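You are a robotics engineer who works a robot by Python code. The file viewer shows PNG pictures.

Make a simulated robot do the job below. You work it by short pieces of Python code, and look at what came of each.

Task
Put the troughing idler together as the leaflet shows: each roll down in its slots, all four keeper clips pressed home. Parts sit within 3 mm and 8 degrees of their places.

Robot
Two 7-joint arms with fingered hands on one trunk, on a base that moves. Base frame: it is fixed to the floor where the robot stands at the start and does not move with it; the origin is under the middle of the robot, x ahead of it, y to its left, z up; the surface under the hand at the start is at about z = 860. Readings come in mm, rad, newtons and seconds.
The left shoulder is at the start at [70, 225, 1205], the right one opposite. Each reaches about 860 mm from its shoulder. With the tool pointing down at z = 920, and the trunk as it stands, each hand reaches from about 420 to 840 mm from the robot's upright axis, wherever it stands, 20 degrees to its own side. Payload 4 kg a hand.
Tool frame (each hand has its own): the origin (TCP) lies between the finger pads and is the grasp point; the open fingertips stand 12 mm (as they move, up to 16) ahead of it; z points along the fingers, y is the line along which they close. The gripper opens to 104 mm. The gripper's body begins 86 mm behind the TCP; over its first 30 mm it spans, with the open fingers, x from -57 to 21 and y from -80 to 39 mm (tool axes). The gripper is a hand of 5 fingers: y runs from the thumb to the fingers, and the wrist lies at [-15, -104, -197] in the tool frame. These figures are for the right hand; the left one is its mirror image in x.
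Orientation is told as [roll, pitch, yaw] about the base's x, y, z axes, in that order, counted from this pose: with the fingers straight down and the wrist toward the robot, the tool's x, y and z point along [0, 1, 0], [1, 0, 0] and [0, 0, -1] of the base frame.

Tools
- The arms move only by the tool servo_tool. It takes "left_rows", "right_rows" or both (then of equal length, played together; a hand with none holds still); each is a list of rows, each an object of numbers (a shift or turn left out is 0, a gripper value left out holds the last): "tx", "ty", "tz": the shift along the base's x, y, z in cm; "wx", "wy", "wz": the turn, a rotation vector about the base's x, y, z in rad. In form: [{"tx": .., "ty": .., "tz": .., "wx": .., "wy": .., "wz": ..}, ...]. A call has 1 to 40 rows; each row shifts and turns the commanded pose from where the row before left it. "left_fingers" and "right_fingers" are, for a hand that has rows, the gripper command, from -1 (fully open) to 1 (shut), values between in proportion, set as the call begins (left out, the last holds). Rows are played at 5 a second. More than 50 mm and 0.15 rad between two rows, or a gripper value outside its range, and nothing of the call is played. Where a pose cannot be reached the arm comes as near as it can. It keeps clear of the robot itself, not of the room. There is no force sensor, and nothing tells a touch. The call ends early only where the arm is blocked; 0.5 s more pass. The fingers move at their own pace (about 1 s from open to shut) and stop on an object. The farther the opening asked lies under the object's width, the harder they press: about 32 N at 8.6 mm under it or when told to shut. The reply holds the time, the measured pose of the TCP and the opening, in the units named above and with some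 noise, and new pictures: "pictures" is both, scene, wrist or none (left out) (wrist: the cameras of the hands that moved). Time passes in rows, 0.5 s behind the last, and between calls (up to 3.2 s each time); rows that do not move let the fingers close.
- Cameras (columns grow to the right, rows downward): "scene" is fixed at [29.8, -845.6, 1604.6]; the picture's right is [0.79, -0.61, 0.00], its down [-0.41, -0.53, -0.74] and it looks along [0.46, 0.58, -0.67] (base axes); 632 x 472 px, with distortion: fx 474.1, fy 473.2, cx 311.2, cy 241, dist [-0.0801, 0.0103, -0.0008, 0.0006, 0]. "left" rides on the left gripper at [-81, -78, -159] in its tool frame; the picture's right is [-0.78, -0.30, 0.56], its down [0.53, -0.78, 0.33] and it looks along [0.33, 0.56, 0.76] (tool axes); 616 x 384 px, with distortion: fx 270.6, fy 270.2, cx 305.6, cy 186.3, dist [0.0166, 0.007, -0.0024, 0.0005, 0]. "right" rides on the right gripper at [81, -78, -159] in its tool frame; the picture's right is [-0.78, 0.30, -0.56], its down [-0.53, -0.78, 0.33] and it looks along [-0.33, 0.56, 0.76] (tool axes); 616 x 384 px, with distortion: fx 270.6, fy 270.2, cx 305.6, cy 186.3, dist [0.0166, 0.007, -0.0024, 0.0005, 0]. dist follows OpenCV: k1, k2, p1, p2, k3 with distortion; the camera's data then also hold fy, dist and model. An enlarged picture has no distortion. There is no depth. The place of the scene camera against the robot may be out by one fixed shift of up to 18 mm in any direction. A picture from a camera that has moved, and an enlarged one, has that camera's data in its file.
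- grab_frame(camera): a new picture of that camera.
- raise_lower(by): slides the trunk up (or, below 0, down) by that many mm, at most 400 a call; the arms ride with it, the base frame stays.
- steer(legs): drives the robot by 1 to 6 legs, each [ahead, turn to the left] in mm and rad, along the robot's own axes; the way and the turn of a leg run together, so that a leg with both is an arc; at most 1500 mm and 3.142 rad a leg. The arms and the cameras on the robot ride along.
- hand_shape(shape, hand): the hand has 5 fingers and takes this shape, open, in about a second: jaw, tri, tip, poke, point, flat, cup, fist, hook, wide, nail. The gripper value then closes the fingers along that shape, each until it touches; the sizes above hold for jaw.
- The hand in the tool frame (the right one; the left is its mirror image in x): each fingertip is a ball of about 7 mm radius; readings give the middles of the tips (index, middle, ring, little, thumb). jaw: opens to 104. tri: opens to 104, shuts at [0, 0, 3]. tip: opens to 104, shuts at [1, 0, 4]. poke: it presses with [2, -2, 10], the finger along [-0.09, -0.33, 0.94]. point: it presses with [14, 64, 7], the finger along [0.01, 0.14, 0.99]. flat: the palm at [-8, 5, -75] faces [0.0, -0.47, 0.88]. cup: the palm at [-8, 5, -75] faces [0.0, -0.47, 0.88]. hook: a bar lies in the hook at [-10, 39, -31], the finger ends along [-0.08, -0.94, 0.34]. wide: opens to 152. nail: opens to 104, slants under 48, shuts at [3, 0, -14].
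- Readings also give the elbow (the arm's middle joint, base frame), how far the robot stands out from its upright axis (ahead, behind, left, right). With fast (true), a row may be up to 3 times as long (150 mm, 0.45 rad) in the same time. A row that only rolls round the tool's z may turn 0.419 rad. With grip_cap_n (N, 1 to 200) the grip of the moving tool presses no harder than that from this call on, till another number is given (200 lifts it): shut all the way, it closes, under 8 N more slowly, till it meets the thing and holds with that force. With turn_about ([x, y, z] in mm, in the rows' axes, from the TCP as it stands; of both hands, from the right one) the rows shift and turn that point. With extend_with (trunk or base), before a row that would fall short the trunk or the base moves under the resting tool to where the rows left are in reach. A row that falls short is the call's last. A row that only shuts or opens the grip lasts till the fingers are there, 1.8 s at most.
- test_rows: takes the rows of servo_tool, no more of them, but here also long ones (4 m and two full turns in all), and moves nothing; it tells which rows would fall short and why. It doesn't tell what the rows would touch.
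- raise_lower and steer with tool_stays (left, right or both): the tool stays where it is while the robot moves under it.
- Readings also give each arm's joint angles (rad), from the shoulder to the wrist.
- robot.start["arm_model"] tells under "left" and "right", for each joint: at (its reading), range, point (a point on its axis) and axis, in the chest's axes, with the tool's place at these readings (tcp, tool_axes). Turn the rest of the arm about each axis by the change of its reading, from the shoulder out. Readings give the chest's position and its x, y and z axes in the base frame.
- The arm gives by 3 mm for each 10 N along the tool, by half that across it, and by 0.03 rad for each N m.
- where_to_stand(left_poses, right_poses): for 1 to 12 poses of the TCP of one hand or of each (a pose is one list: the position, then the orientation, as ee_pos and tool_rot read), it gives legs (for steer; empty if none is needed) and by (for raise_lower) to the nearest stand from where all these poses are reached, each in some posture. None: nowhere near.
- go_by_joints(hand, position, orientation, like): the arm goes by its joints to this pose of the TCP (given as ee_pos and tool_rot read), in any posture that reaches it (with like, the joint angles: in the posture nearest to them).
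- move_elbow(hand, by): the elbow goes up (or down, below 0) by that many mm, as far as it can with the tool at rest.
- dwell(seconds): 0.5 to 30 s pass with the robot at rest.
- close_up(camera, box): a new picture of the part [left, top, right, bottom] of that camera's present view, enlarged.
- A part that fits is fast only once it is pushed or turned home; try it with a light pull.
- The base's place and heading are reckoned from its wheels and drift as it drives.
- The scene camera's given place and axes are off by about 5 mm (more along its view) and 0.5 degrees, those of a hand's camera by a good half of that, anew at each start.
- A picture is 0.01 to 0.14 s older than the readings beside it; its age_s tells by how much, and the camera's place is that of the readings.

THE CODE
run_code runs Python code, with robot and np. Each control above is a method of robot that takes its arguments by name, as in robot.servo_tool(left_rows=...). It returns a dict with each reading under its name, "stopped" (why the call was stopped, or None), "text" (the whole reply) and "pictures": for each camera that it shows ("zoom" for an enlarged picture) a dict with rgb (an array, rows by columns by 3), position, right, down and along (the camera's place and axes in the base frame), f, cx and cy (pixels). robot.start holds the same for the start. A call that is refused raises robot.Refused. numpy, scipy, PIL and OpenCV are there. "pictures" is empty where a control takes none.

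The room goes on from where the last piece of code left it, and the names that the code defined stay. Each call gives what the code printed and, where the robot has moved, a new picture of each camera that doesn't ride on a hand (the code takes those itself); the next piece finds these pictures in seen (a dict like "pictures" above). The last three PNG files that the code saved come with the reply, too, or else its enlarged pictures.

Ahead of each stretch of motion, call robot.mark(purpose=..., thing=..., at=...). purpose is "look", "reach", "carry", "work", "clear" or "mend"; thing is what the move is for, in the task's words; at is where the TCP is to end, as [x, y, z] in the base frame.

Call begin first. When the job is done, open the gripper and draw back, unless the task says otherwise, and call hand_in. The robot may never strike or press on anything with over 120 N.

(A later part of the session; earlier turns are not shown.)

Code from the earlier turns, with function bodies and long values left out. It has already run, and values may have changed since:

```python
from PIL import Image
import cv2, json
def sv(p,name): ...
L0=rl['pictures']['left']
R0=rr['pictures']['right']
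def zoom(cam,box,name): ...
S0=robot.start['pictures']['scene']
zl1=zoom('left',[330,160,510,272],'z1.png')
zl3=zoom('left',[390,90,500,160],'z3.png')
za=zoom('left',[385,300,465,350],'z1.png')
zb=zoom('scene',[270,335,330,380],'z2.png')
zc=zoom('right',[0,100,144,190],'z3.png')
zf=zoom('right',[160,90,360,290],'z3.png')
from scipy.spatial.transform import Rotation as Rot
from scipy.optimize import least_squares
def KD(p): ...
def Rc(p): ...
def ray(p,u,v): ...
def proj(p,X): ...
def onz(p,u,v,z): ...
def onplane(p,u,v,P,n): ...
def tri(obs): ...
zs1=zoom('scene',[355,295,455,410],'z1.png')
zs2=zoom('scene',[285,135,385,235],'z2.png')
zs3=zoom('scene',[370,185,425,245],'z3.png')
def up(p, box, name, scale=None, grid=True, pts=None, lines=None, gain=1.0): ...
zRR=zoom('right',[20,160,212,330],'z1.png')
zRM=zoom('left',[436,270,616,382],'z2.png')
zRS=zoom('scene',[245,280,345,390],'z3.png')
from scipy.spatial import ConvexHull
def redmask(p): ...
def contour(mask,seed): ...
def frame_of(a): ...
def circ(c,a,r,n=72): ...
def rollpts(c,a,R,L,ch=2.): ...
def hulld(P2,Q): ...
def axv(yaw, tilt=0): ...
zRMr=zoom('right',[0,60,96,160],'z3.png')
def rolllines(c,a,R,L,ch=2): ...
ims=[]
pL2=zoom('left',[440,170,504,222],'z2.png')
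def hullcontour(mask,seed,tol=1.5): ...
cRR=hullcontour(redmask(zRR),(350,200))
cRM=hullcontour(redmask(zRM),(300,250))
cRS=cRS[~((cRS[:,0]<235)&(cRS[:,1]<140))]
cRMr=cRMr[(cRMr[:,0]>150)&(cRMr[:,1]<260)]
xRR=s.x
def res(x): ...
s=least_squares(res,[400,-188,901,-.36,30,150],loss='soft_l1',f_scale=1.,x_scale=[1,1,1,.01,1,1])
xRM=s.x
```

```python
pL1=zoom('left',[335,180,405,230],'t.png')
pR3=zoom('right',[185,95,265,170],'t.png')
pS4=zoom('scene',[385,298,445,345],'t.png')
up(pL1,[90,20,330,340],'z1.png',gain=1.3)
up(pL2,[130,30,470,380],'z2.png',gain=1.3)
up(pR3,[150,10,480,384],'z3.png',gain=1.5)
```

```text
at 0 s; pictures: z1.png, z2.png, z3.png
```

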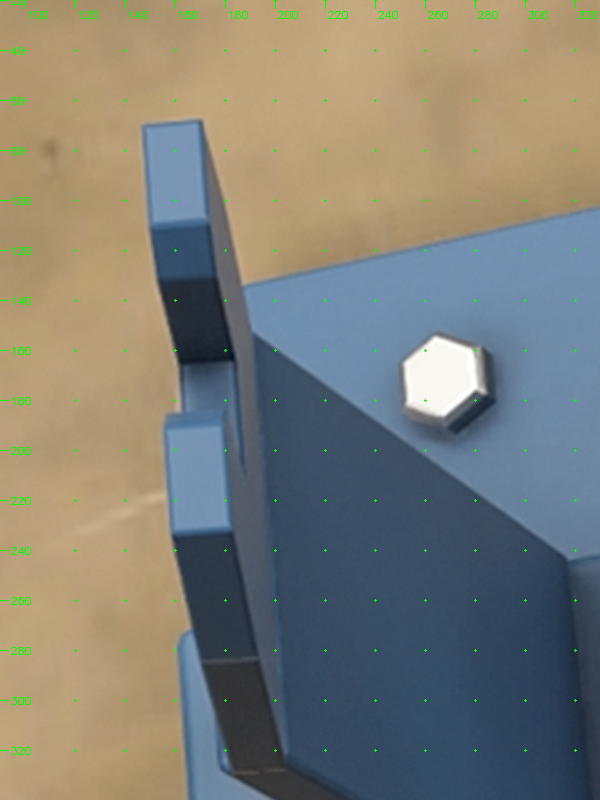

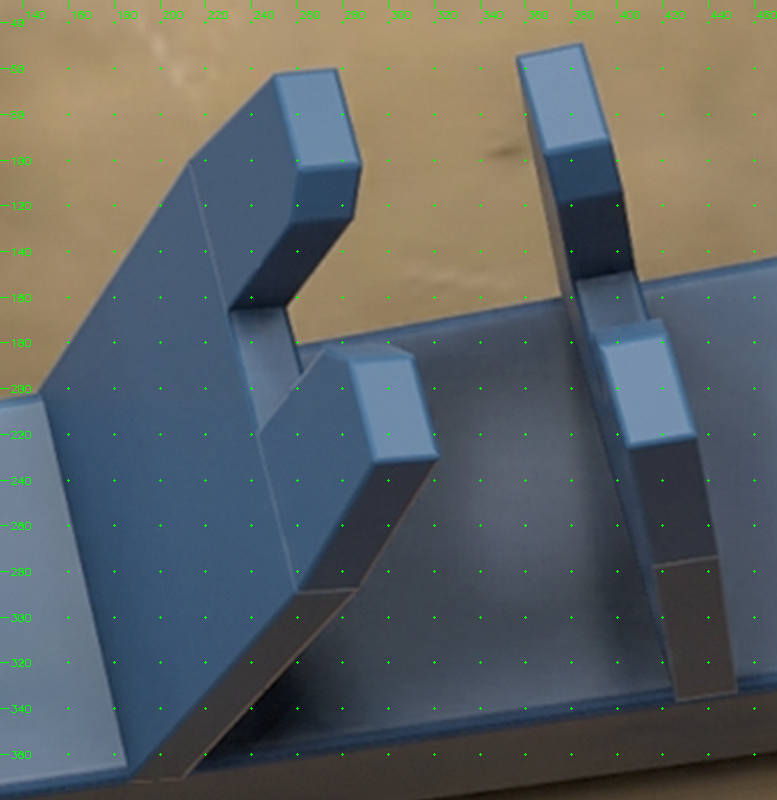

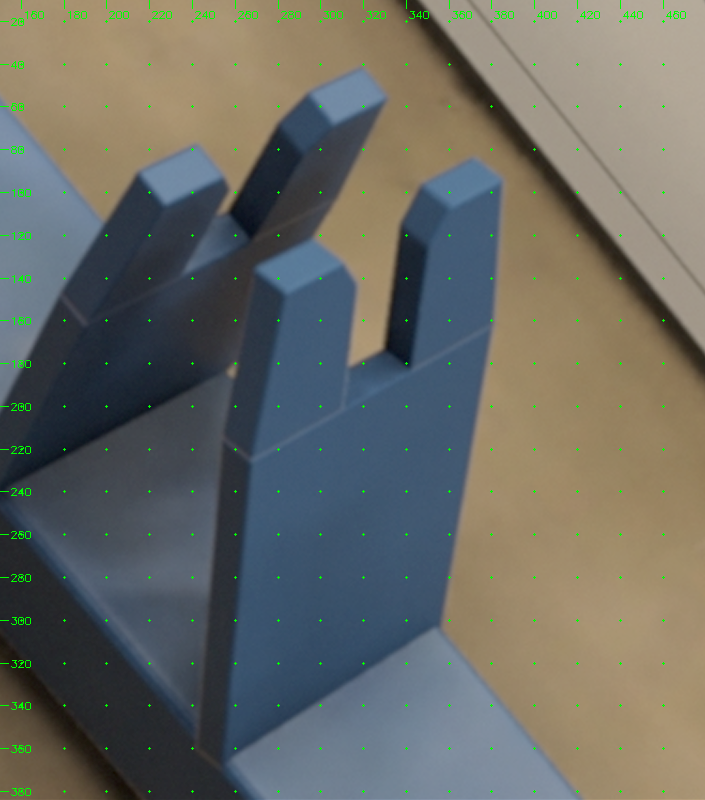

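```python
up(pS4,[100,40,480,470],'z1.png',gain=1.5)
up(zs2,[140,10,340,290],'z2.png',gain=1.4)
up(zs2,[250,280,400,410],'z3.png',gain=1.4)
```

```text
at 0 s; pictures: z1.png, z2.png, z3.png
```

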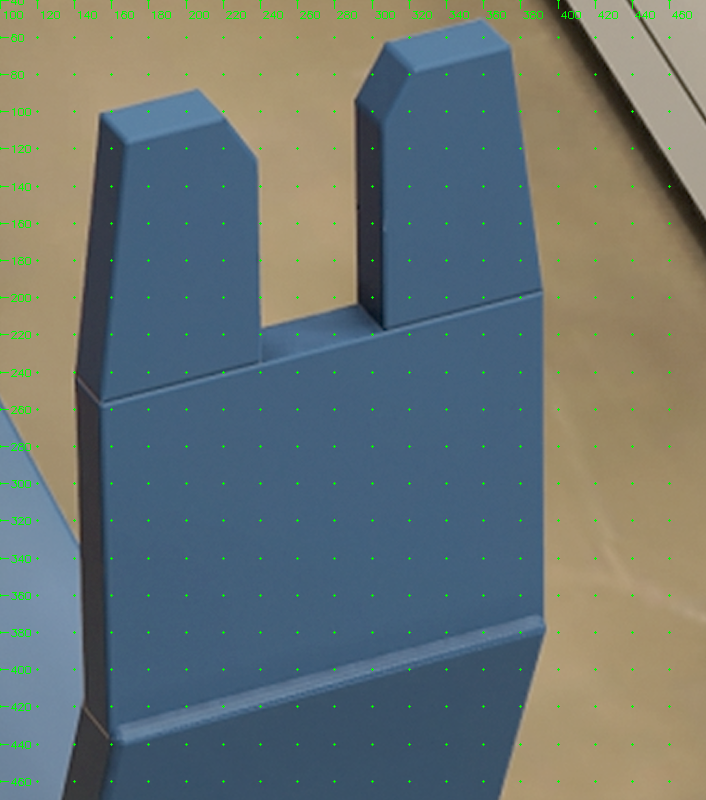

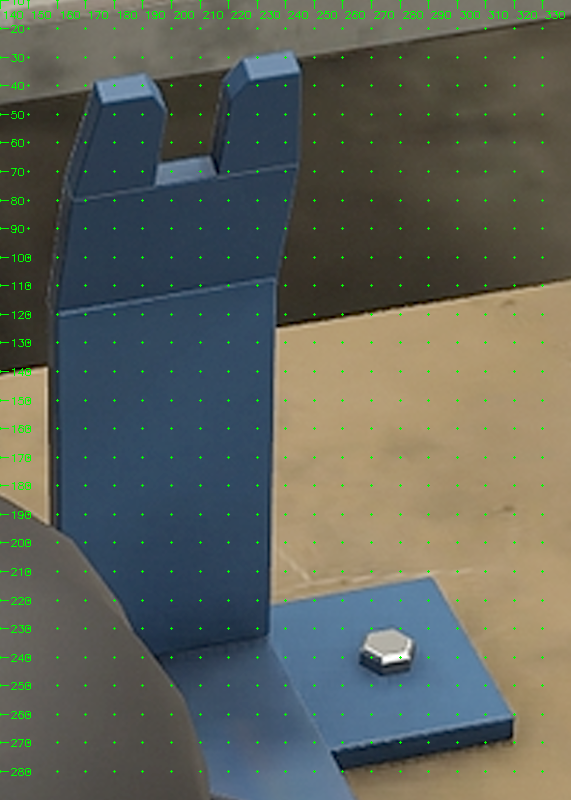

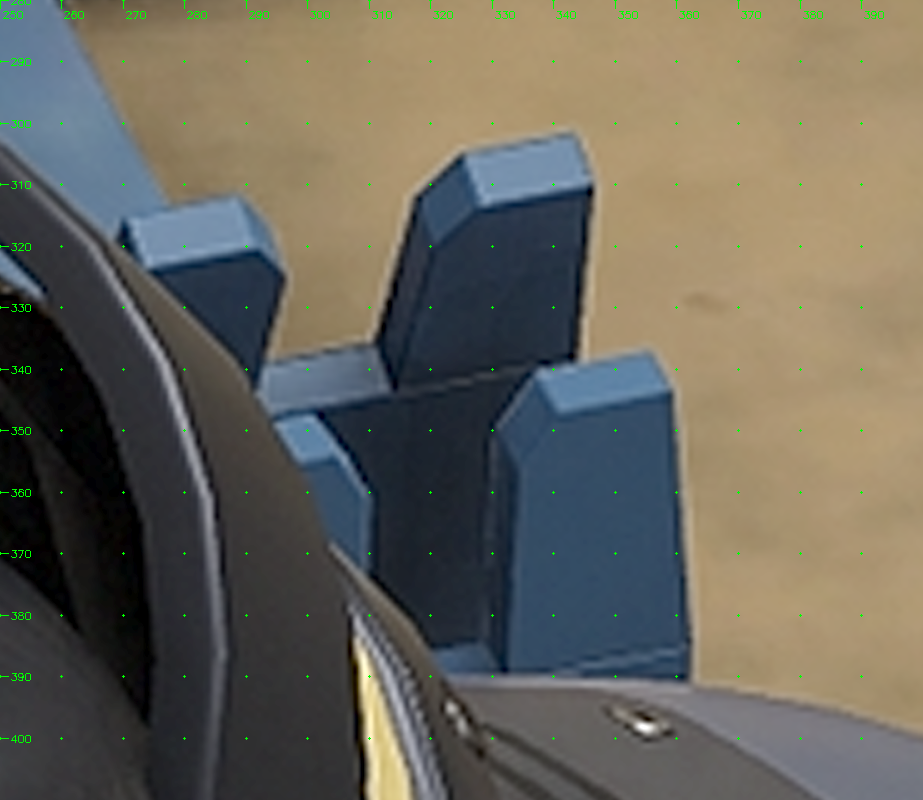

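```python
up(zs1,[130,240,510,460],'z1.png',gain=1.5)
up(zl1,[60,90,220,360],'z2.png',gain=1.3)
up(zf,[265,180,465,384],'z3.png',gain=1.5)
```

```text
at 0 s; pictures: z1.png, z2.png, z3.png
```

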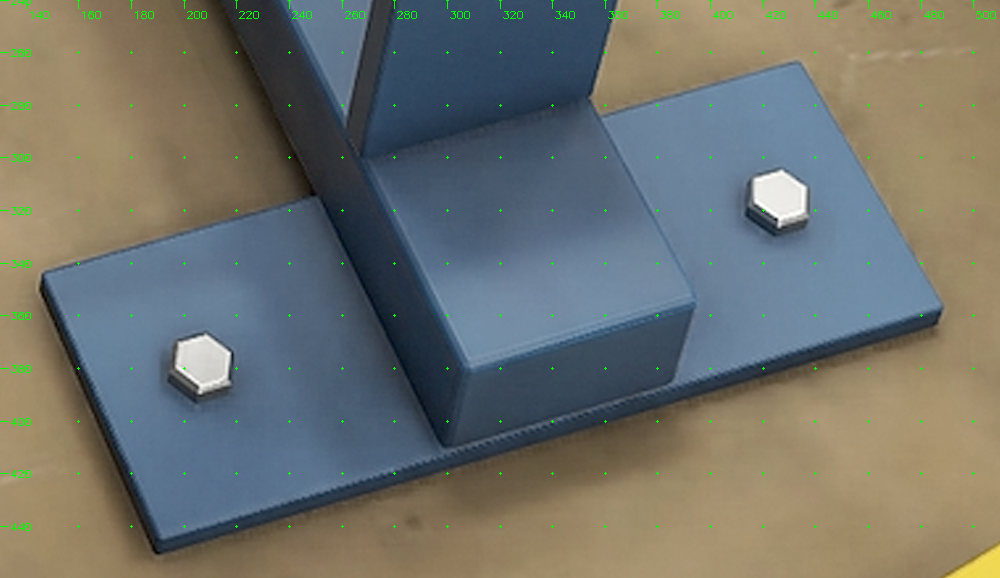

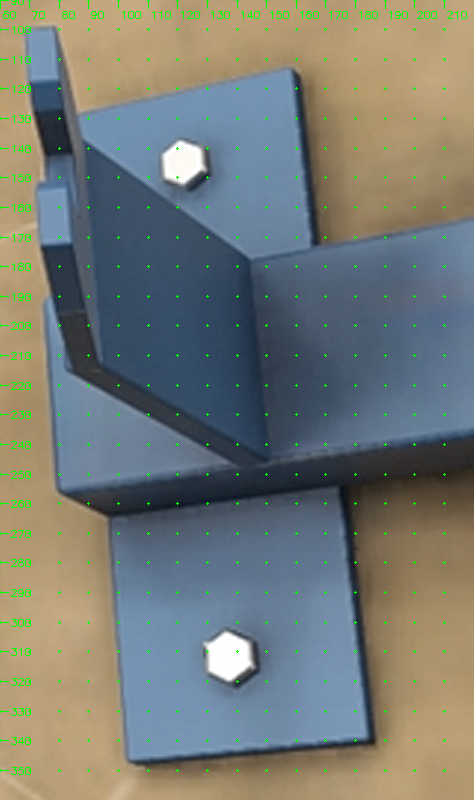

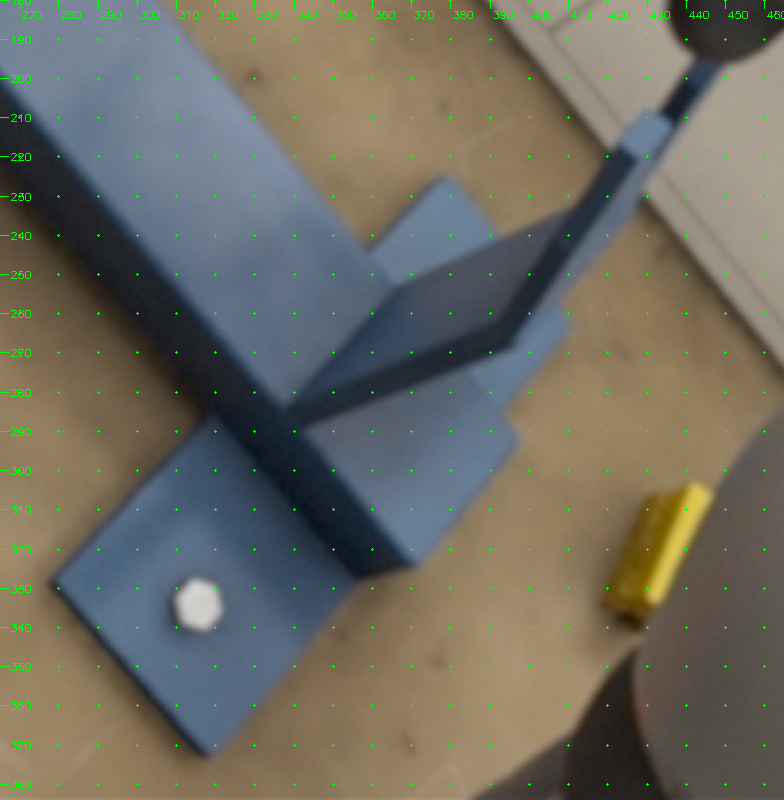

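```python
OBS=[]  # (cam, pic, key, u, v)
def add(cam,p,box,items,scale=None):
    l,t,r,b=box
    if scale is None: scale=min(1000/(r-l),800/(b-t))
    for key,(x,y) in items: OBS.append((cam,p,key,l+x/scale,t+y/scale))
def PL(pl,sg,d):
    out=[]
    for k,v in d.items():
        kind,cs,a=k.split()
        out.append((('p',pl,sg,kind,1 if cs=='f' else -1,1 if a=='+' else -1),v))
    return out
add('left',pL1,[90,20,330,340],PL('O',1,{'to f +':(143,125),'to f -':(203,120),'ti f +':(151,226),'ti f -':(210,219),'ch f +':(160,279),'ch f -':(216,277),'sb f +':(179,362),'sb f -':(235,361),'ti n +':(164,428),'ti n -':(224,423),'to n +':(172,535),'to n -':(232,531),'se n +':(203,661),'se n -':(260,658)}))
add('left',pL2,[130,30,470,380],PL('I',1,{'to f +':(275,74),'to f -':(337,68),'ti f +':(298,168),'ti f -':(362,165),'ch f +':(291,223),'ch f -':(354,218),'sb f +':(229,310),'sb f -':(287,306),'se f +':(190,163),'ti n +':(347,358),'ti n -':(413,354),'to n +':(373,462),'to n -':(439,457),'se n +':(298,593),'se n -':(357,590),'sb n +':(258,437)})
 +PL('C',1,{'to f +':(516,58),'to f -':(583,43),'ti f +':(544,154),'ti f -':(611,142),'ch f +':(558,201),'ch f -':(623,191),'sb f +':(576,279),'sb f -':(635,271),'ti n +':(600,344),'ti n -':(667,333),'to n +':(629,447),'to n -':(697,435),'se n +':(653,566),'se n -':(719,556)}))
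add('right',pR3,[150,10,480,384],PL('C',-1,{'to n -':(138,173),'to n +':(163,207),'ti n -':(198,144),'ti n +':(223,178),'ti f -':(309,93),'ti f +':(333,125),'to f -':(364,67),'to f +':(388,99),'se n -':(62,295),'se n +':(87,325),'sb f -':(231,212),'sb f +':(251,240)})
 +PL('I',-1,{'to n -':(256,268),'to n +':(285,295),'ti n -':(315,238),'ti n +':(345,264),'ti f -':(421,184),'ti f +':(448,209),'to f -':(474,156),'to f +':(503,180),'se n -':(223,438),'se n +':(251,460),'se f +':(492,326),'sb f -':(386,350),'sb f +':(411,371),'sb n +':(344,409)}))
add('scene',pS4,[100,40,480,470],PL('O',-1,{'to n -':(100,114),'to n +':(125,145),'ti n -':(199,89),'ti n +':(224,119),'ch n +':(258,160),'ch f +':(382,122),'ch f -':(355,99),'ti f -':(387,43),'ti f +':(414,72),'to f -':(484,19),'to f +':(511,48),'se n -':(77,376),'se n +':(102,404),'se f +':(542,291),'sb n +':(261,362),'sb f +':(385,330),'sb f -':(358,304)}))
add('scene',zs2,[140,10,340,290],PL('O',1,{'to n +':(94,82),'to n -':(98,103),'ti n +':(146,74),'ti n -':(152,95),'ti f +':(243,58),'ti f -':(248,80),'to f +':(294,51),'to f -':(300,73),'se n -':(73,201),'se f -':(298,163),'sb n -':(155,186),'sb f -':(218,175)})+[(('bolt',1,1),(388,643)),(('fi',1,1),(514,715)),(('fo',1,1),(431,577))])
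add('scene',zs2,[250,280,400,410],PL('I',1,{'ti f +':(464,153),'ti f -':(480,208),'to f +':(577,132),'to f -':(594,187),'ti n +':(240,197),'ti n -':(257,251),'sb f -':(394,393)})+PL('C',1,{'ti f +':(536,369),'ti f -':(556,416),'to f +':(652,351),'to f -':(672,396)}))
add('scene',zs1,[130,240,510,460],[(('fi',-1,-1),(42,273)),(('fo',-1,-1),(160,541)),(('fo',-1,1),(943,308)),(('fi',-1,1),(799,61)),(('bolt',-1,-1),(203,362)),(('bolt',-1,1),(780,196)),(('be',-1,-1),(467,368)),(('be',-1,1),(696,301))])
add('left',zl1,[60,90,220,360],[(('fi',1,1),(295,68)),(('fi',1,-1),(370,739)),(('fo',1,-1),(128,762)),(('bolt',1,1),(183,163)),(('bolt',1,-1),(229,656)),(('be',1,-1),(58,490)),(('be',1,1),(44,300))])
add('right',zf,[265,180,465,384],[(('fi',-1,-1),(54,580)),(('fo',-1,-1),(209,757)),(('fi',-1,1),(447,174)),(('fo',-1,1),(571,324)),(('bolt',-1,-1),(198,604)),(('be',-1,-1),(417,566)),(('be',-1,1),(521,438))])
FP0=dict(cx=539,cy=-318,z0=860,yaw=-.361,sc=83,hc=85,si=110,hi=92,th=.35,Lw=165,t=5,H=20,hch=4,sw=11,ci=8,co=17,w=20,sfi=270,sfo=320,cf=70,sb=295,cb=52,hb=10,se=318,hbe=36)
FK=list(FP0)
def fr_axes(F):
    y=F['yaw'];return np.array([F['cx'],F['cy'],F['z0']]),np.array([-np.sin(y),np.cos(y),0]),np.array([np.cos(y),np.sin(y),0]),np.array([0,0,1.])
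def plate(F,pl,sg):
    O,u,w,z=fr_axes(F)
    if pl=='C': return O+sg*F['sc']*u+F['hc']*z,sg*u,w,z
    th=F['th'];a=sg*np.cos(th)*u+np.sin(th)*z;n=-sg*np.sin(th)*u+np.cos(th)*z
    P=O+sg*F['si']*u+F['hi']*z
    if pl=='O':P=P+F['Lw']*a
    return P,a,w,n
def fpt(F,key):
    O,u,w,z=fr_axes(F)
    if key[0]=='p':
        _,pl,sg,kind,cs,da=key;P,a,w,n=plate(F,pl,sg)
        c,h={'to':(F['co'],F['H']),'ti':(F['ci'],F['H']),'ch':(F['sw']/2,F['H']-F['hch']),'sb':(F['sw']/2,0),'se':(F['w'],0)}[kind]
        return P+da*F['t']/2*a+cs*c*w+h*n
    k,sg,cs=key
    s,c,h={'fi':(F['sfi'],F['cf'],6),'fo':(F['sfo'],F['cf'],6),'bolt':(F['sb'],F['cb'],F['hb']),'be':(F['se'],F['w'],F['hbe'])}[k]
    return O+sg*s*u+cs*c*w+h*z
def corr(p,c):
    R=Rc(p);q=dict(p);q['position']=np.array(p['position'])+R.T@c[:3]
    R2=Rot.from_rotvec(c[3:]).as_matrix()@R
    q['right'],q['down'],q['along']=R2;return q
CAMS=['scene','left','right']
SIG={'scene':np.r_[[10]*3,[.008]*3],'left':np.r_[[2.5]*3,[.004]*3],'right':np.r_[[2.5]*3,[.004]*3]}
def ba_res(x):
    F=dict(zip(FK,x[:len(FK)]));C={k:x[len(FK)+6*i:len(FK)+6*i+6] for i,k in enumerate(CAMS)}
    r=[];cache={}
    for cam,p,key,u,v in OBS:
        if id(p) not in cache: cache[id(p)]=corr(p,C[cam])
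        q=cache[id(p)];X=fpt(F,key)
        d=(X-q['position'])@q['along']
        r.extend((proj(q,X)[0]-[u,v])*d/p['f']/0.25)
    for k in CAMS:r.extend(C[k]/SIG[k])
    r.append((F['z0']-860)/5)
    return np.array(r)
x0=np.r_[[FP0[k] for k in FK],np.zeros(18)]
s=least_squares(ba_res,x0,x_scale='jac',loss='soft_l1')
F=dict(zip(FK,s.x));CC={k:s.x[len(FK)+6*i:len(FK)+6*i+6] for i,k in enumerate(CAMS)}
sd=np.sqrt(np.diag(np.linalg.inv(s.jac.T@s.jac)))
print({k:(round(F[k],3),round(sd[i],2)) for i,k in enumerate(FK)});print(np.degrees(F['yaw']),np.degrees(F['th']))
for k in CAMS:print(k,CC[k][:3],np.degrees(CC[k][3:]))
e=np.linalg.norm(s.fun[:2*len(OBS)].reshape(-1,2),axis=1)*.25;print(np.median(e),e.max(),[(OBS[i][0],OBS[i][2],round(e[i],2)) for i in np.argsort(-e)[:5]])
```

```text
{'cx': (np.float64(540.889), np.float64(2.81)), 'cy': (np.float64(-320.11), np.float64(2.34)), 'z0': (np.float64(859.132), np.float64(3.74)), 'yaw': (np.float64(-0.36), np.float64(0.0)), 'sc': (np.float64(83.05), np.float64(0.72)), 'hc': (np.float64(77.999), np.float64(0.73)), 'si': (np.float64(109.58), np.float64(0.92)), 'hi': (np.float64(86.398), np.float64(0.77)), 'th': (np.float64(0.349), np.float64(0.0)), 'Lw': (np.float64(165.73), np.float64(1.36)), 't': (np.float64(4.812), np.float64(0.07)), 'H': (np.float64(25.415), np.float64(0.24)), 'hch': (np.float64(4.761), np.float64(0.2)), 'sw': (np.float64(11.853), np.float64(0.17)), 'ci': (np.float64(8.784), np.float64(0.09)), 'co': (np.float64(17.955), np.float64(0.16)), 'w': (np.float64(20.688), np.float64(0.19)), 'sfi': (np.float64(269.902), np.float64(2.22)), 'sfo': (np.float64(319.124), np.float64(2.62)), 'cf': (np.float64(69.564), np.float64(0.58)), 'sb': (np.float64(294.657), np.float64(2.42)), 'cb': (np.float64(51.946), np.float64(0.45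)), 'hb': (np.float64(10.256), np.float64(0.25)), 'se': (np.float64(318.849), np.float64(2.62)), 'hbe': (np.float64(32.252), np.float64(0.42))}
-20.65286218207255 20.012816412742286
scene [-1.12 -1.48  9.58] [ 0.3  -0.16  0.28]
left [ 1.12 -2.1  -1.03] [-0.2   0.03  0.31]
right [-2.04 -0.32 -0.71] [-0.03 -0.19  0.02]
0.1633351851964999 0.899444638803983 [('left', ('be', 1, -1), np.float64(0.9)), ('scene', ('be', -1, 1), np.float64(0.89)), ('right', ('be', -1, -1), np.float64(0.88)), ('left', ('be', 1, 1), np.float64(0.73)), ('scene', ('p', 'O', 1, 'to', -1, -1), np.float64(0.69))]
at 0 s; pictures: none, as the robot has not moved
```

```python
def cc(p,cam): return corr(p,CC[cam])
def res(x):
    a=axv(x[6]);P=rollpts(x[:3],a,x[7],x[8]);P2=rollpts(x[3:6],a,x[7],x[8])
    return np.r_[hulld(proj(cc(zRR,'right'),P),cRR[::3])+.5,hulld(proj(cc(zRS,'scene'),P),cRS[::3])+.5,hulld(proj(cc(zRM,'left'),P2),cRM[::3])+.5,hulld(proj(cc(zRMr,'right'),P2),cRMr[::3])+.5,(x[2]-x[5])*30,(x[2]-897)*.5]
s=least_squares(res,[322,-400,897,404,-175,897,-.36,30.5,150],loss='soft_l1',f_scale=1.,x_scale=[1,1,1,1,1,1,.01,1,1],diff_step=1e-5);print(s.x,np.degrees(s.x[6]),np.median(abs(s.fun)))
xr=s.x
O,U,W,Z=fr_axes(F)
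def tof(X): X=np.array(X)-O;return np.array([X@U,X@W,X@Z]).T
def fromf(s_,c_,h_): return O+s_*U+c_*W+h_*Z
print(tof(xr[:3]),tof(xr[3:6]))
def uv(box,x,y):
    l,t,r,b=box;sc=min(1000/(r-l),800/(b-t));return l+x/sc,t+y/sc
def onend(p,box,pts,s_):
    return np.array([tof(onplane(p,*uv(box,*q),O+s_*U,U))[1:] for q in pts])
def ang(P): d=P[1]-P[0];return np.degrees(np.arctan2(d[1],d[0]))
sRR=tof(xr[:3])[0];sRM=tof(xr[3:6])[0]
for e in(88,90,92):
    P=onend(cc(zb,'scene'),[230,255,390,405],[(455,724),(685,565),(278,630),(495,480)],sRR-e);print('RR',e,P.mean(0),ang(P[:2]),ang(P[2:]))
    P=onend(cc(zc,'right'),[0,90,150,210],[(445,540),(700,440),(500,665),(770,560)],sRM-e);print('RM',e,P.mean(0),ang(P[:2]),ang(P[2:]))
zB=zoom('left',[300,285,420,360],'t.png');up(zB,[0,0,616,384],'z1.png',gain=1.6)
```

```text
[ 324.65 -398.48  896.94  407.7  -179.05  896.93   -0.36   31.06  149.78] -20.780807520492544 0.3756205957909913
[-149.6 -174.7   37.8] [  85.01 -174.38   37.8 ]
RR 88 [-174.63   37.5 ] 36.111765405894566 35.95776642748401
RM 88 [-174.67   37.18] 5.01574808454795 3.4560759107107892
RR 90 [-175.18   40.79] 36.1117654058945 35.95776642748409
RM 90 [-175.17   41.11] 5.015748084547877 3.456075910710425
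RR 92 [-175.73   44.09] 36.111765405894865 35.95776642748338
RM 92 [-175.67   45.05] 5.015748084547911 3.456075910710053
at 0 s; pictures: t.png, z1.png
```

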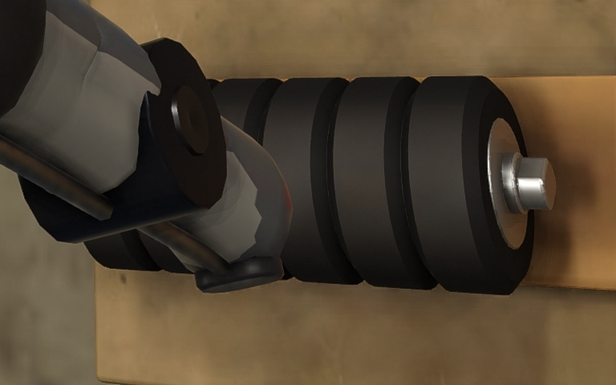

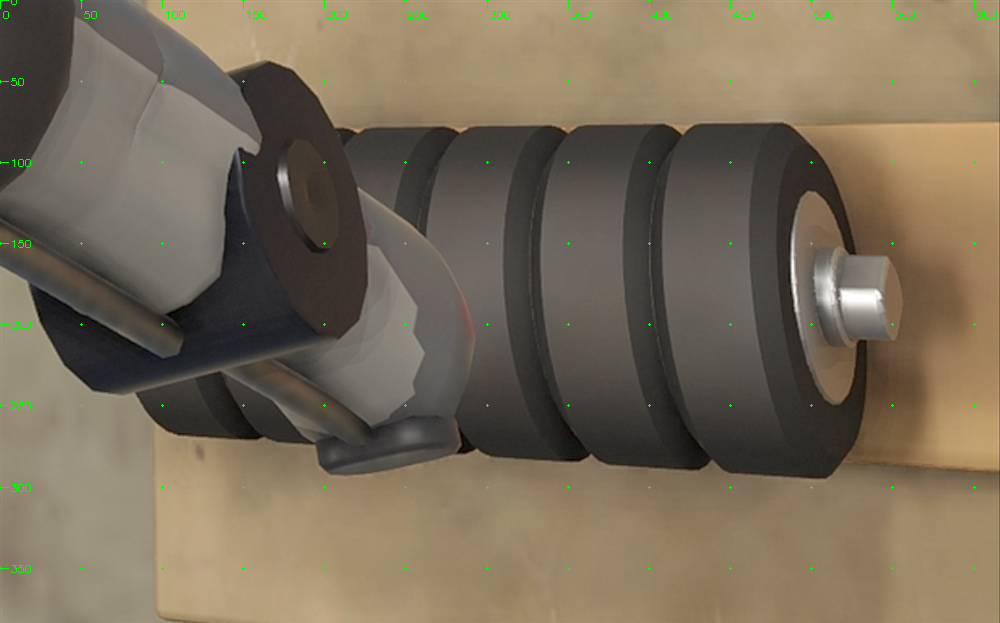

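```python
def shaftlines(c,a,phi,sgn,rs=7.5,hf=5.5,e0=79.,e1=88.,rc=9.,rh=17.,eh=76.):
    # phi: direction of the flats in the (e1,e2) plane
    a,e1_,e2_=frame_of(a);c=np.array(c,float)
    d=np.cos(phi)*e1_+np.sin(phi)*e2_;n=-np.sin(phi)*e1_+np.cos(phi)*e2_
    t=np.linspace(0,2*np.pi,73)
    def prof(e,k=0): return c+sgn*e*a+np.outer((rs-k)*np.cos(t),d)+np.outer(np.clip((rs-k)*np.sin(t),-hf+k,hf-k),n)
    L=[prof(e0),prof(e1-.7),prof(e1,.7),circ(c+sgn*e0*a,a,rc-.7),circ(c+sgn*(e0-.7)*a,a,rc),circ(c+sgn*eh*a,a,rh)]
    x=np.sqrt(rs*rs-hf*hf)
    for i in(-1,1):
        for j in(-1,1): L.append(np.array([c+sgn*e*a+i*x*d+j*hf*n for e in(e0,e1-.7)]))
    return L
zBc=cc(zB,'left')
# black roll silhouette points
bp=np.array([uv([0,0,616,384],*q) for q in [(400,127),(520,126),(640,124),(740,123),(200,436),(530,459),(660,467),(780,476),(822,478),(865,385),(855,250),(820,170),(785,126),(170,432),(138,395)]])
def res(x):
    P=rollpts(fromf(x[0],x[1],x[2]),U,x[3],150,3.5)
    return np.r_[hulld(proj(zBc,P),bp),(x[2]-x[3]-6.8)*3]
s=least_squares(res,[320,-174.5,39,32.5],loss='soft_l1',diff_step=1e-5);print(s.x,s.fun);xB=s.x
for e in(87,88,89):
    P=onend(cc(za,'left'),[60,80,220,240],[(555,240),(530,385),(618,440),(592,580)],xB[0]-e);print('B',e,P.mean(0),ang(P[:2]),ang(P[2:]))
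up(cc(zb,'scene'),[170,215,420,405],'z1.png',gain=1.4,lines=shaftlines(xr[:3],U,np.radians(36),-1),grid=False)
up(cc(zc,'right'),[0,70,160,210],'z2.png',gain=1.4,lines=shaftlines(xr[3:6],U,np.radians(4),-1),grid=False)
up(cc(za,'left'),[440,100,560,240],'z3.png',gain=1.4,lines=shaftlines(xr[3:6],U,np.radians(4),1),grid=False)
```

```text
[ 320.21 -174.65   38.2    31.46] [ 0.31  0.11  0.53  0.47  0.22  0.46 -0.1   0.38  0.01 -0.05  0.43 -4.92 -1.32 -0.36 -2.96 -0.19]
B 87 [-175.     31.27] 128.22242602430723 125.95236385923678
B 88 [-174.84   34.94] 128.22242602430777 125.95236385923741
B 89 [-174.68   38.61] 128.2224260243069 125.95236385923762
at 0 s; pictures: z1.png, z2.png, z3.png
```

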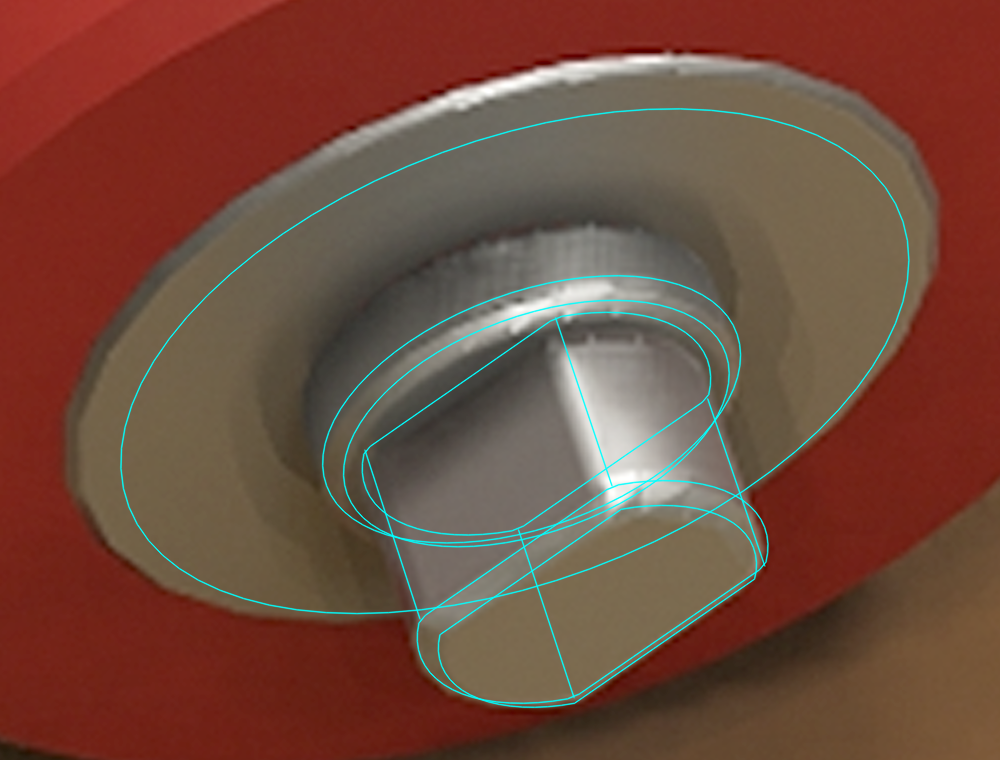

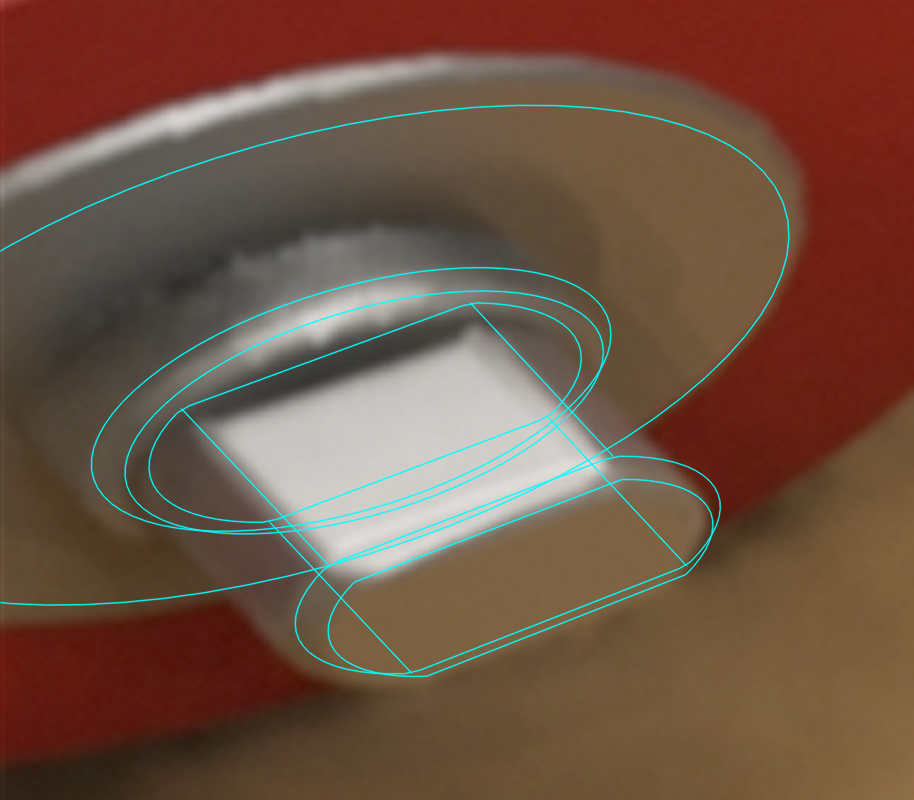

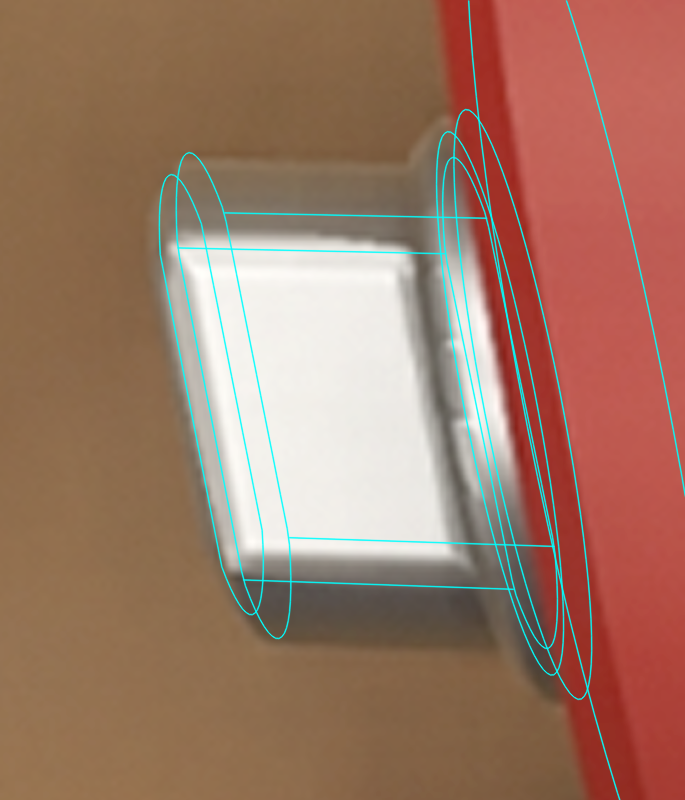

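```python
up(zs3,[170,60,420,330],'z1.png',gain=1.5)
zs4=zoom('scene',[430,395,472,427],'t.png')
up(zs4,[120,60,500,440],'z2.png',gain=1.5)
zl4=zoom('left',[435,108,497,148],'t.png')
up(zl4,[0,0,616,384],'z3.png',gain=1.4)
Sc=cc(S0,'scene')
print('leaflet bottom',tof(onz(Sc,394,253,860)),tof(onz(Sc,497,418,860)),tof(onz(Sc,587,386,860)))
Lc=cc(L0,'left');Rcam=cc(R0,'right')
print('leaflet corner', tof(tri([(Sc,394,253),(Lc,518,136),(Rcam,215,75)])[0]))
print('leaflet top', tof(onplane(Sc,478,142,onz(Sc,394,253,862),U)))
print('cradle',[tof(onz(cc(zRS,'scene'),u,v,865)) for u,v in[(261,442),(410,404),(245,389),(176,146)]])
print('table edge',tof(onz(Sc,206,181,859)),tof(onz(Sc,275,470,859)),tof(onz(Sc,560,124,859)))
```

```text
leaflet bottom [ 13.66 118.29   0.87] [-403.37  118.43    0.87] [-403.15  307.98    0.87]
leaflet corner [ 12.3  117.75   1.62]
leaflet top [ 11.83 263.73 264.63]
cradle [array([-234.37, -207.13,    5.87]), array([-235.49, -143.74,    5.87]), array([-208.63, -207.29,    5.87]), array([ -74.99, -206.24,    5.87])]
table edge [ 418.79 -248.49   -0.13] [-374.05 -255.61   -0.13] [415.97 907.92  -0.13]
at 0 s; pictures: z2.png, t.png, z3.png
```

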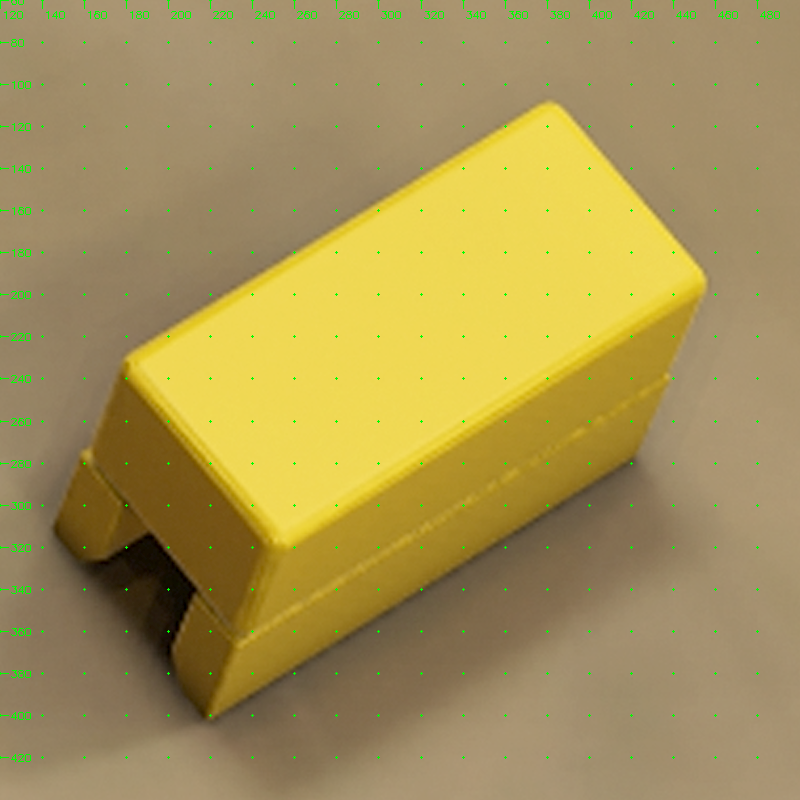

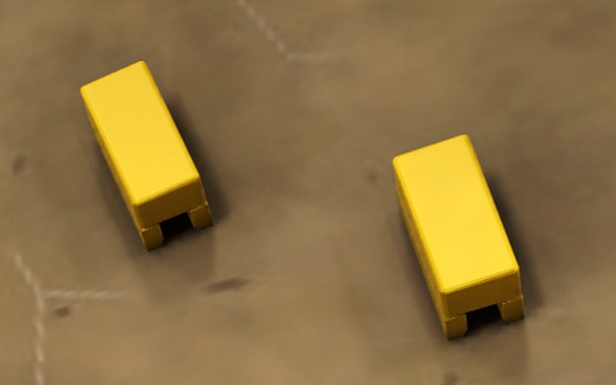

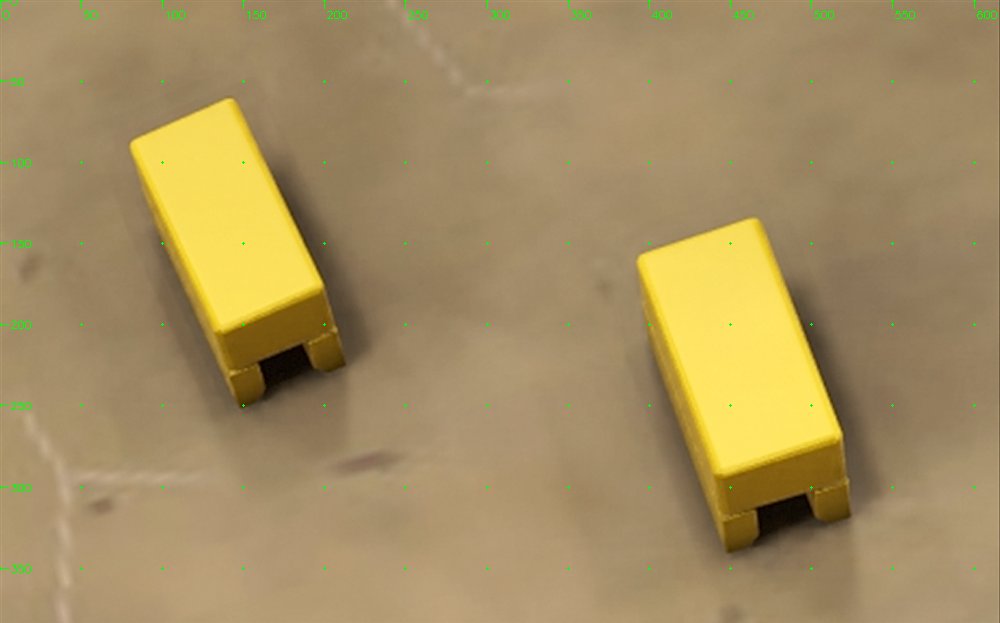

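```python
def yelmask(p):
    a=cv2.GaussianBlur(p['rgb'].astype(np.float32),(0,0),0.7)
    return (a[...,2]/(a[...,0]+8)<0.30)&(a[...,1]/(a[...,0]+1)>0.5)&(a[...,0]>35)
def clipaxes(yaw): return np.array([np.cos(yaw),np.sin(yaw),0]),np.array([-np.sin(yaw),np.cos(yaw),0]),np.array([0,0,1.])
def clipcorner(x,dims,i,j,h): # x=(cx,cy,yaw)
    l,w,z=clipaxes(x[2]);return np.array([x[0],x[1],F['z0']])+i*dims[0]/2*l+j*dims[1]/2*w+h*z
b4=[120,60,500,440];bl=[0,0,616,384]
# (i along length, j across, level) ; level 0 bottom,1 seam,2 top
o4=[((-1,1,2),(122,358)),((-1,-1,2),(280,549)),((1,-1,2),(708,282)),((1,1,2),(552,97)),((-1,-1,0),(207,719)),((1,-1,0),(636,460)),((-1,1,0),(53,531)),((-1,-1,1),(240,642)),((1,-1,1),(671,377)),((-1,1,1),(83,452))]
ob=[((1,1,2),(128,142)),((1,-1,2),(234,96)),((-1,-1,2),(324,286)),((-1,1,2),(216,335)),((-1,1,0),(241,406)),((-1,-1,0),(346,365)),((-1,1,1),(229,373)),((-1,-1,1),(337,329))]
oc=[((1,1,2),(636,256)),((1,-1,2),(759,216)),((-1,-1,2),(843,437)),((-1,1,2),(717,477)),((-1,1,0),(726,552)),((-1,-1,0),(851,516)),((-1,1,1),(721,518)),((-1,-1,1),(848,480))]
zs4c=cc(zs4,'scene');zl4c=cc(zl4,'left')
def res(x):
    dims=x[:2];H=[0,x[2],x[3]];r=[]
    for k,(p,box,ob_) in enumerate([(zs4c,b4,o4),(zl4c,bl,ob),(zl4c,bl,oc)]):
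        for (i,j,lv),q in ob_: r.extend(proj(p,clipcorner(x[4+3*k:7+3*k],dims,i,j,H[lv]))[0]-uv(box,*q))
    return np.array(r)
s=least_squares(res,[34,14,10,20,470,-680,0,743,-280,-.3,690,-311,-.3],diff_step=1e-6,x_scale='jac');print(s.x,np.abs(s.fun).max())
CL={}
for k,n in enumerate('dbc'):
    x=s.x[4+3*k:7+3*k];CL[n]=x;print(n,tof([x[0],x[1],F['z0']]),np.degrees(x[2]-F['yaw']))
CD=s.x[:4]
l,w,z=clipaxes(CL['d'][2]);P=clipcorner(CL['d'],CD,-1,0,0)
for q in [(126,500),(201,592),(99,561),(173,650),(180,688),(107,545)]:
    X=onplane(zs4c,*uv(b4,*q),P,l)-P;print(q,X@w,X@z)
l,w,z=clipaxes(CL['c'][2]);P=clipcorner(CL['c'],CD,-1,0,0)
for q in [(757,509),(811,492),(759,535),(748,547),(815,517),(826,523)]:
    X=onplane(zl4c,*uv(bl,*q),P,l)-P;print(q,X@w,X@z)
A=[onz(cc(zl3,'left'),u,v,F['z0']+CD[3]) for u,v in[(70,256),(152,219),(163,243),(80,283)]];print(tof(A),np.mean(A,0))
up(zs4,[130,240,280,420],'z1.png',gain=2.5)
```

```text
[  31.48   12.77    9.13   19.7   450.37 -684.5    -0.14  745.22 -282.58   -0.22  692.38 -313.16   -0.32] 1.685366037470999
d [-372.9    43.82    0.  ] 12.353389023472083
b [107.18 177.96   0.  ] 7.872503034251576
c [ 59.93 139.31   0.  ] 2.238233567370656
(126, 500) 3.004876147202921 9.260652223040665
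(201, 592) -3.153094165631279 9.29902771438367
(99, 561) 3.144920679946072 1.968008945833276
(173, 650) -2.9315664812035576 2.180526473699956
(180, 688) -4.170645167160735 -0.0876323747203287
(107, 545) 3.0569912353279927 3.9780625576380544
(757, 509) 2.804163432689283 8.688510591673321
(811, 492) -2.7012325175602627 8.92207116643715
(759, 535) 2.9595491112723495 2.1267997902812112
(748, 547) 4.2217680432268345 -0.06773870085521594
(815, 517) -2.8115458410770877 2.5031166930070867
(826, 523) -3.8324188477429706 0.20981009741956314
[[197.74 177.34  19.7 ]
 [166.26 182.18  19.7 ]
 [164.12 170.49  19.7 ]
 [195.76 164.26  19.7 ]] [ 767.13 -211.99  878.83]
at 0 s; pictures: z1.png
```

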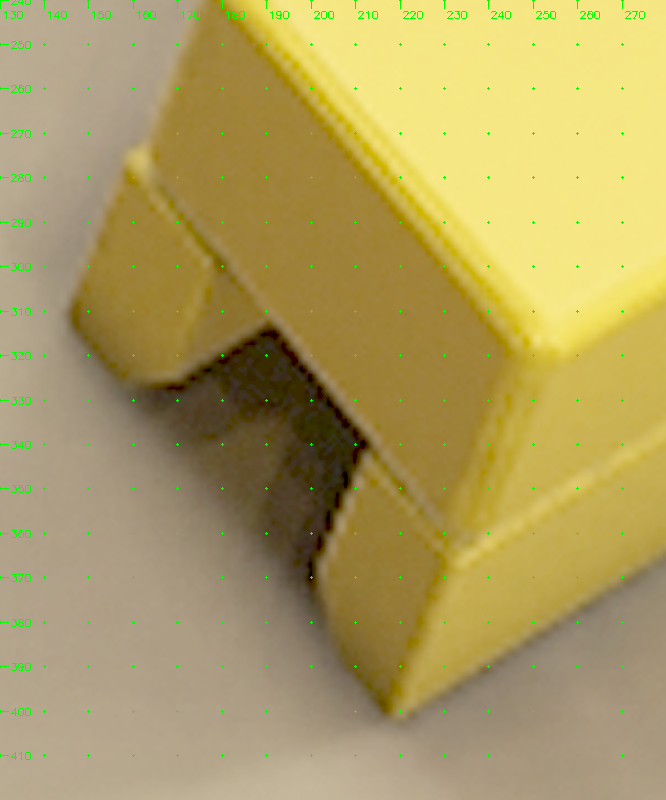

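```python
zk=zoom('scene',[268,350,322,390],'t.png')
up(zk,[60,100,600,430],'z1.png',gain=2.0)
zh=zoom('scene',[285,195,405,315],'t.png')
up(zh,[60,0,600,472],'z2.png',gain=1.8,grid=False)
zh2=zoom('scene',[215,0,315,90],'t.png')
up(zh2,[0,0,632,472],'z3.png',gain=1.8,grid=False)
```

```text
at 0 s; pictures: z2.png, t.png, z3.png
```

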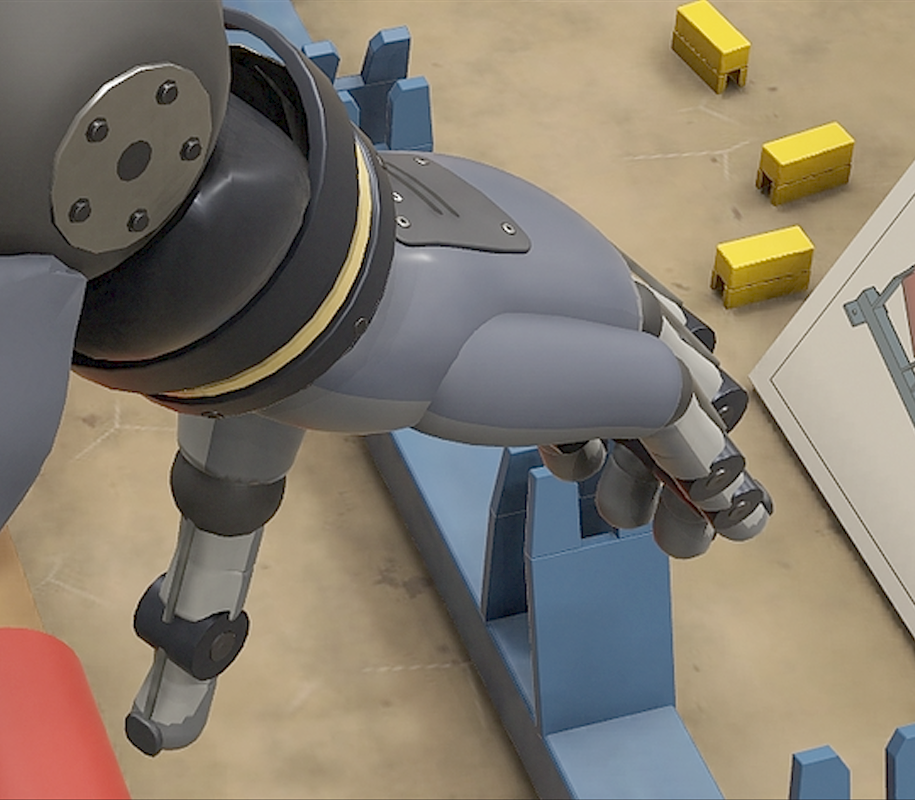

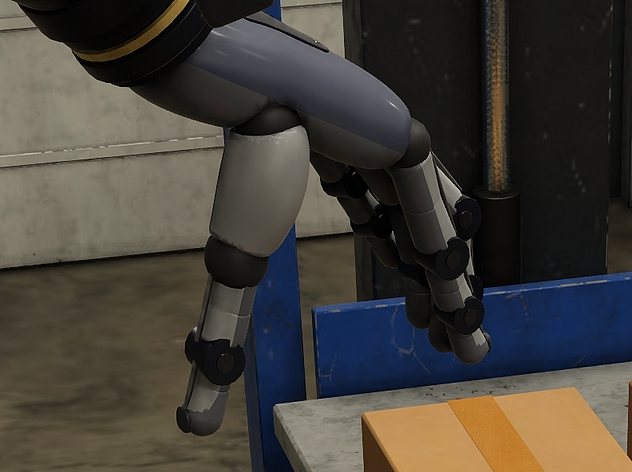

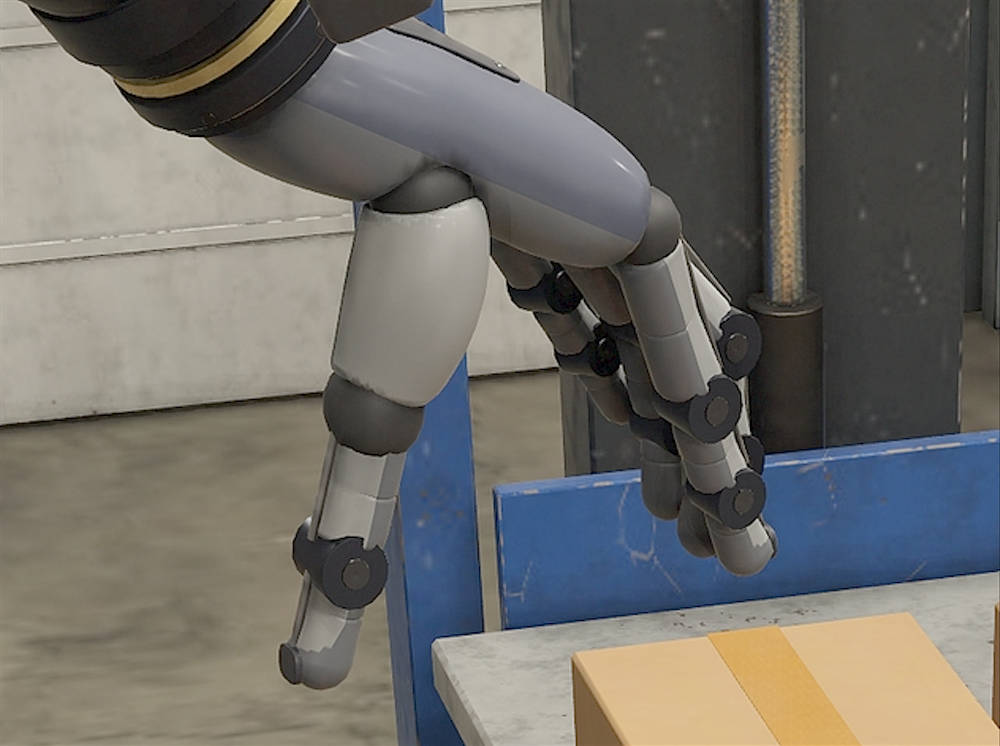

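```python
zkc=cc(zk,'scene')
def boxl(s0,s1,c0,c1,h0,h1):
    L=[]
    for h in(h0,h1):L.append(np.array([fromf(a,b,h) for a,b in[(s0,c0),(s1,c0),(s1,c1),(s0,c1),(s0,c0)]]))
    return L
up(zkc,[60,100,600,430],'z1.png',gain=2.2)
zk2=zoom('right',[110,270,170,325],'t.png');up(zk2,[0,0,616,384],'z2.png',gain=2.4)
up(zRS,[160,120,300,420],'z3.png',gain=2.4)
```

```text
at 0 s; pictures: t.png, z2.png, z3.png
```

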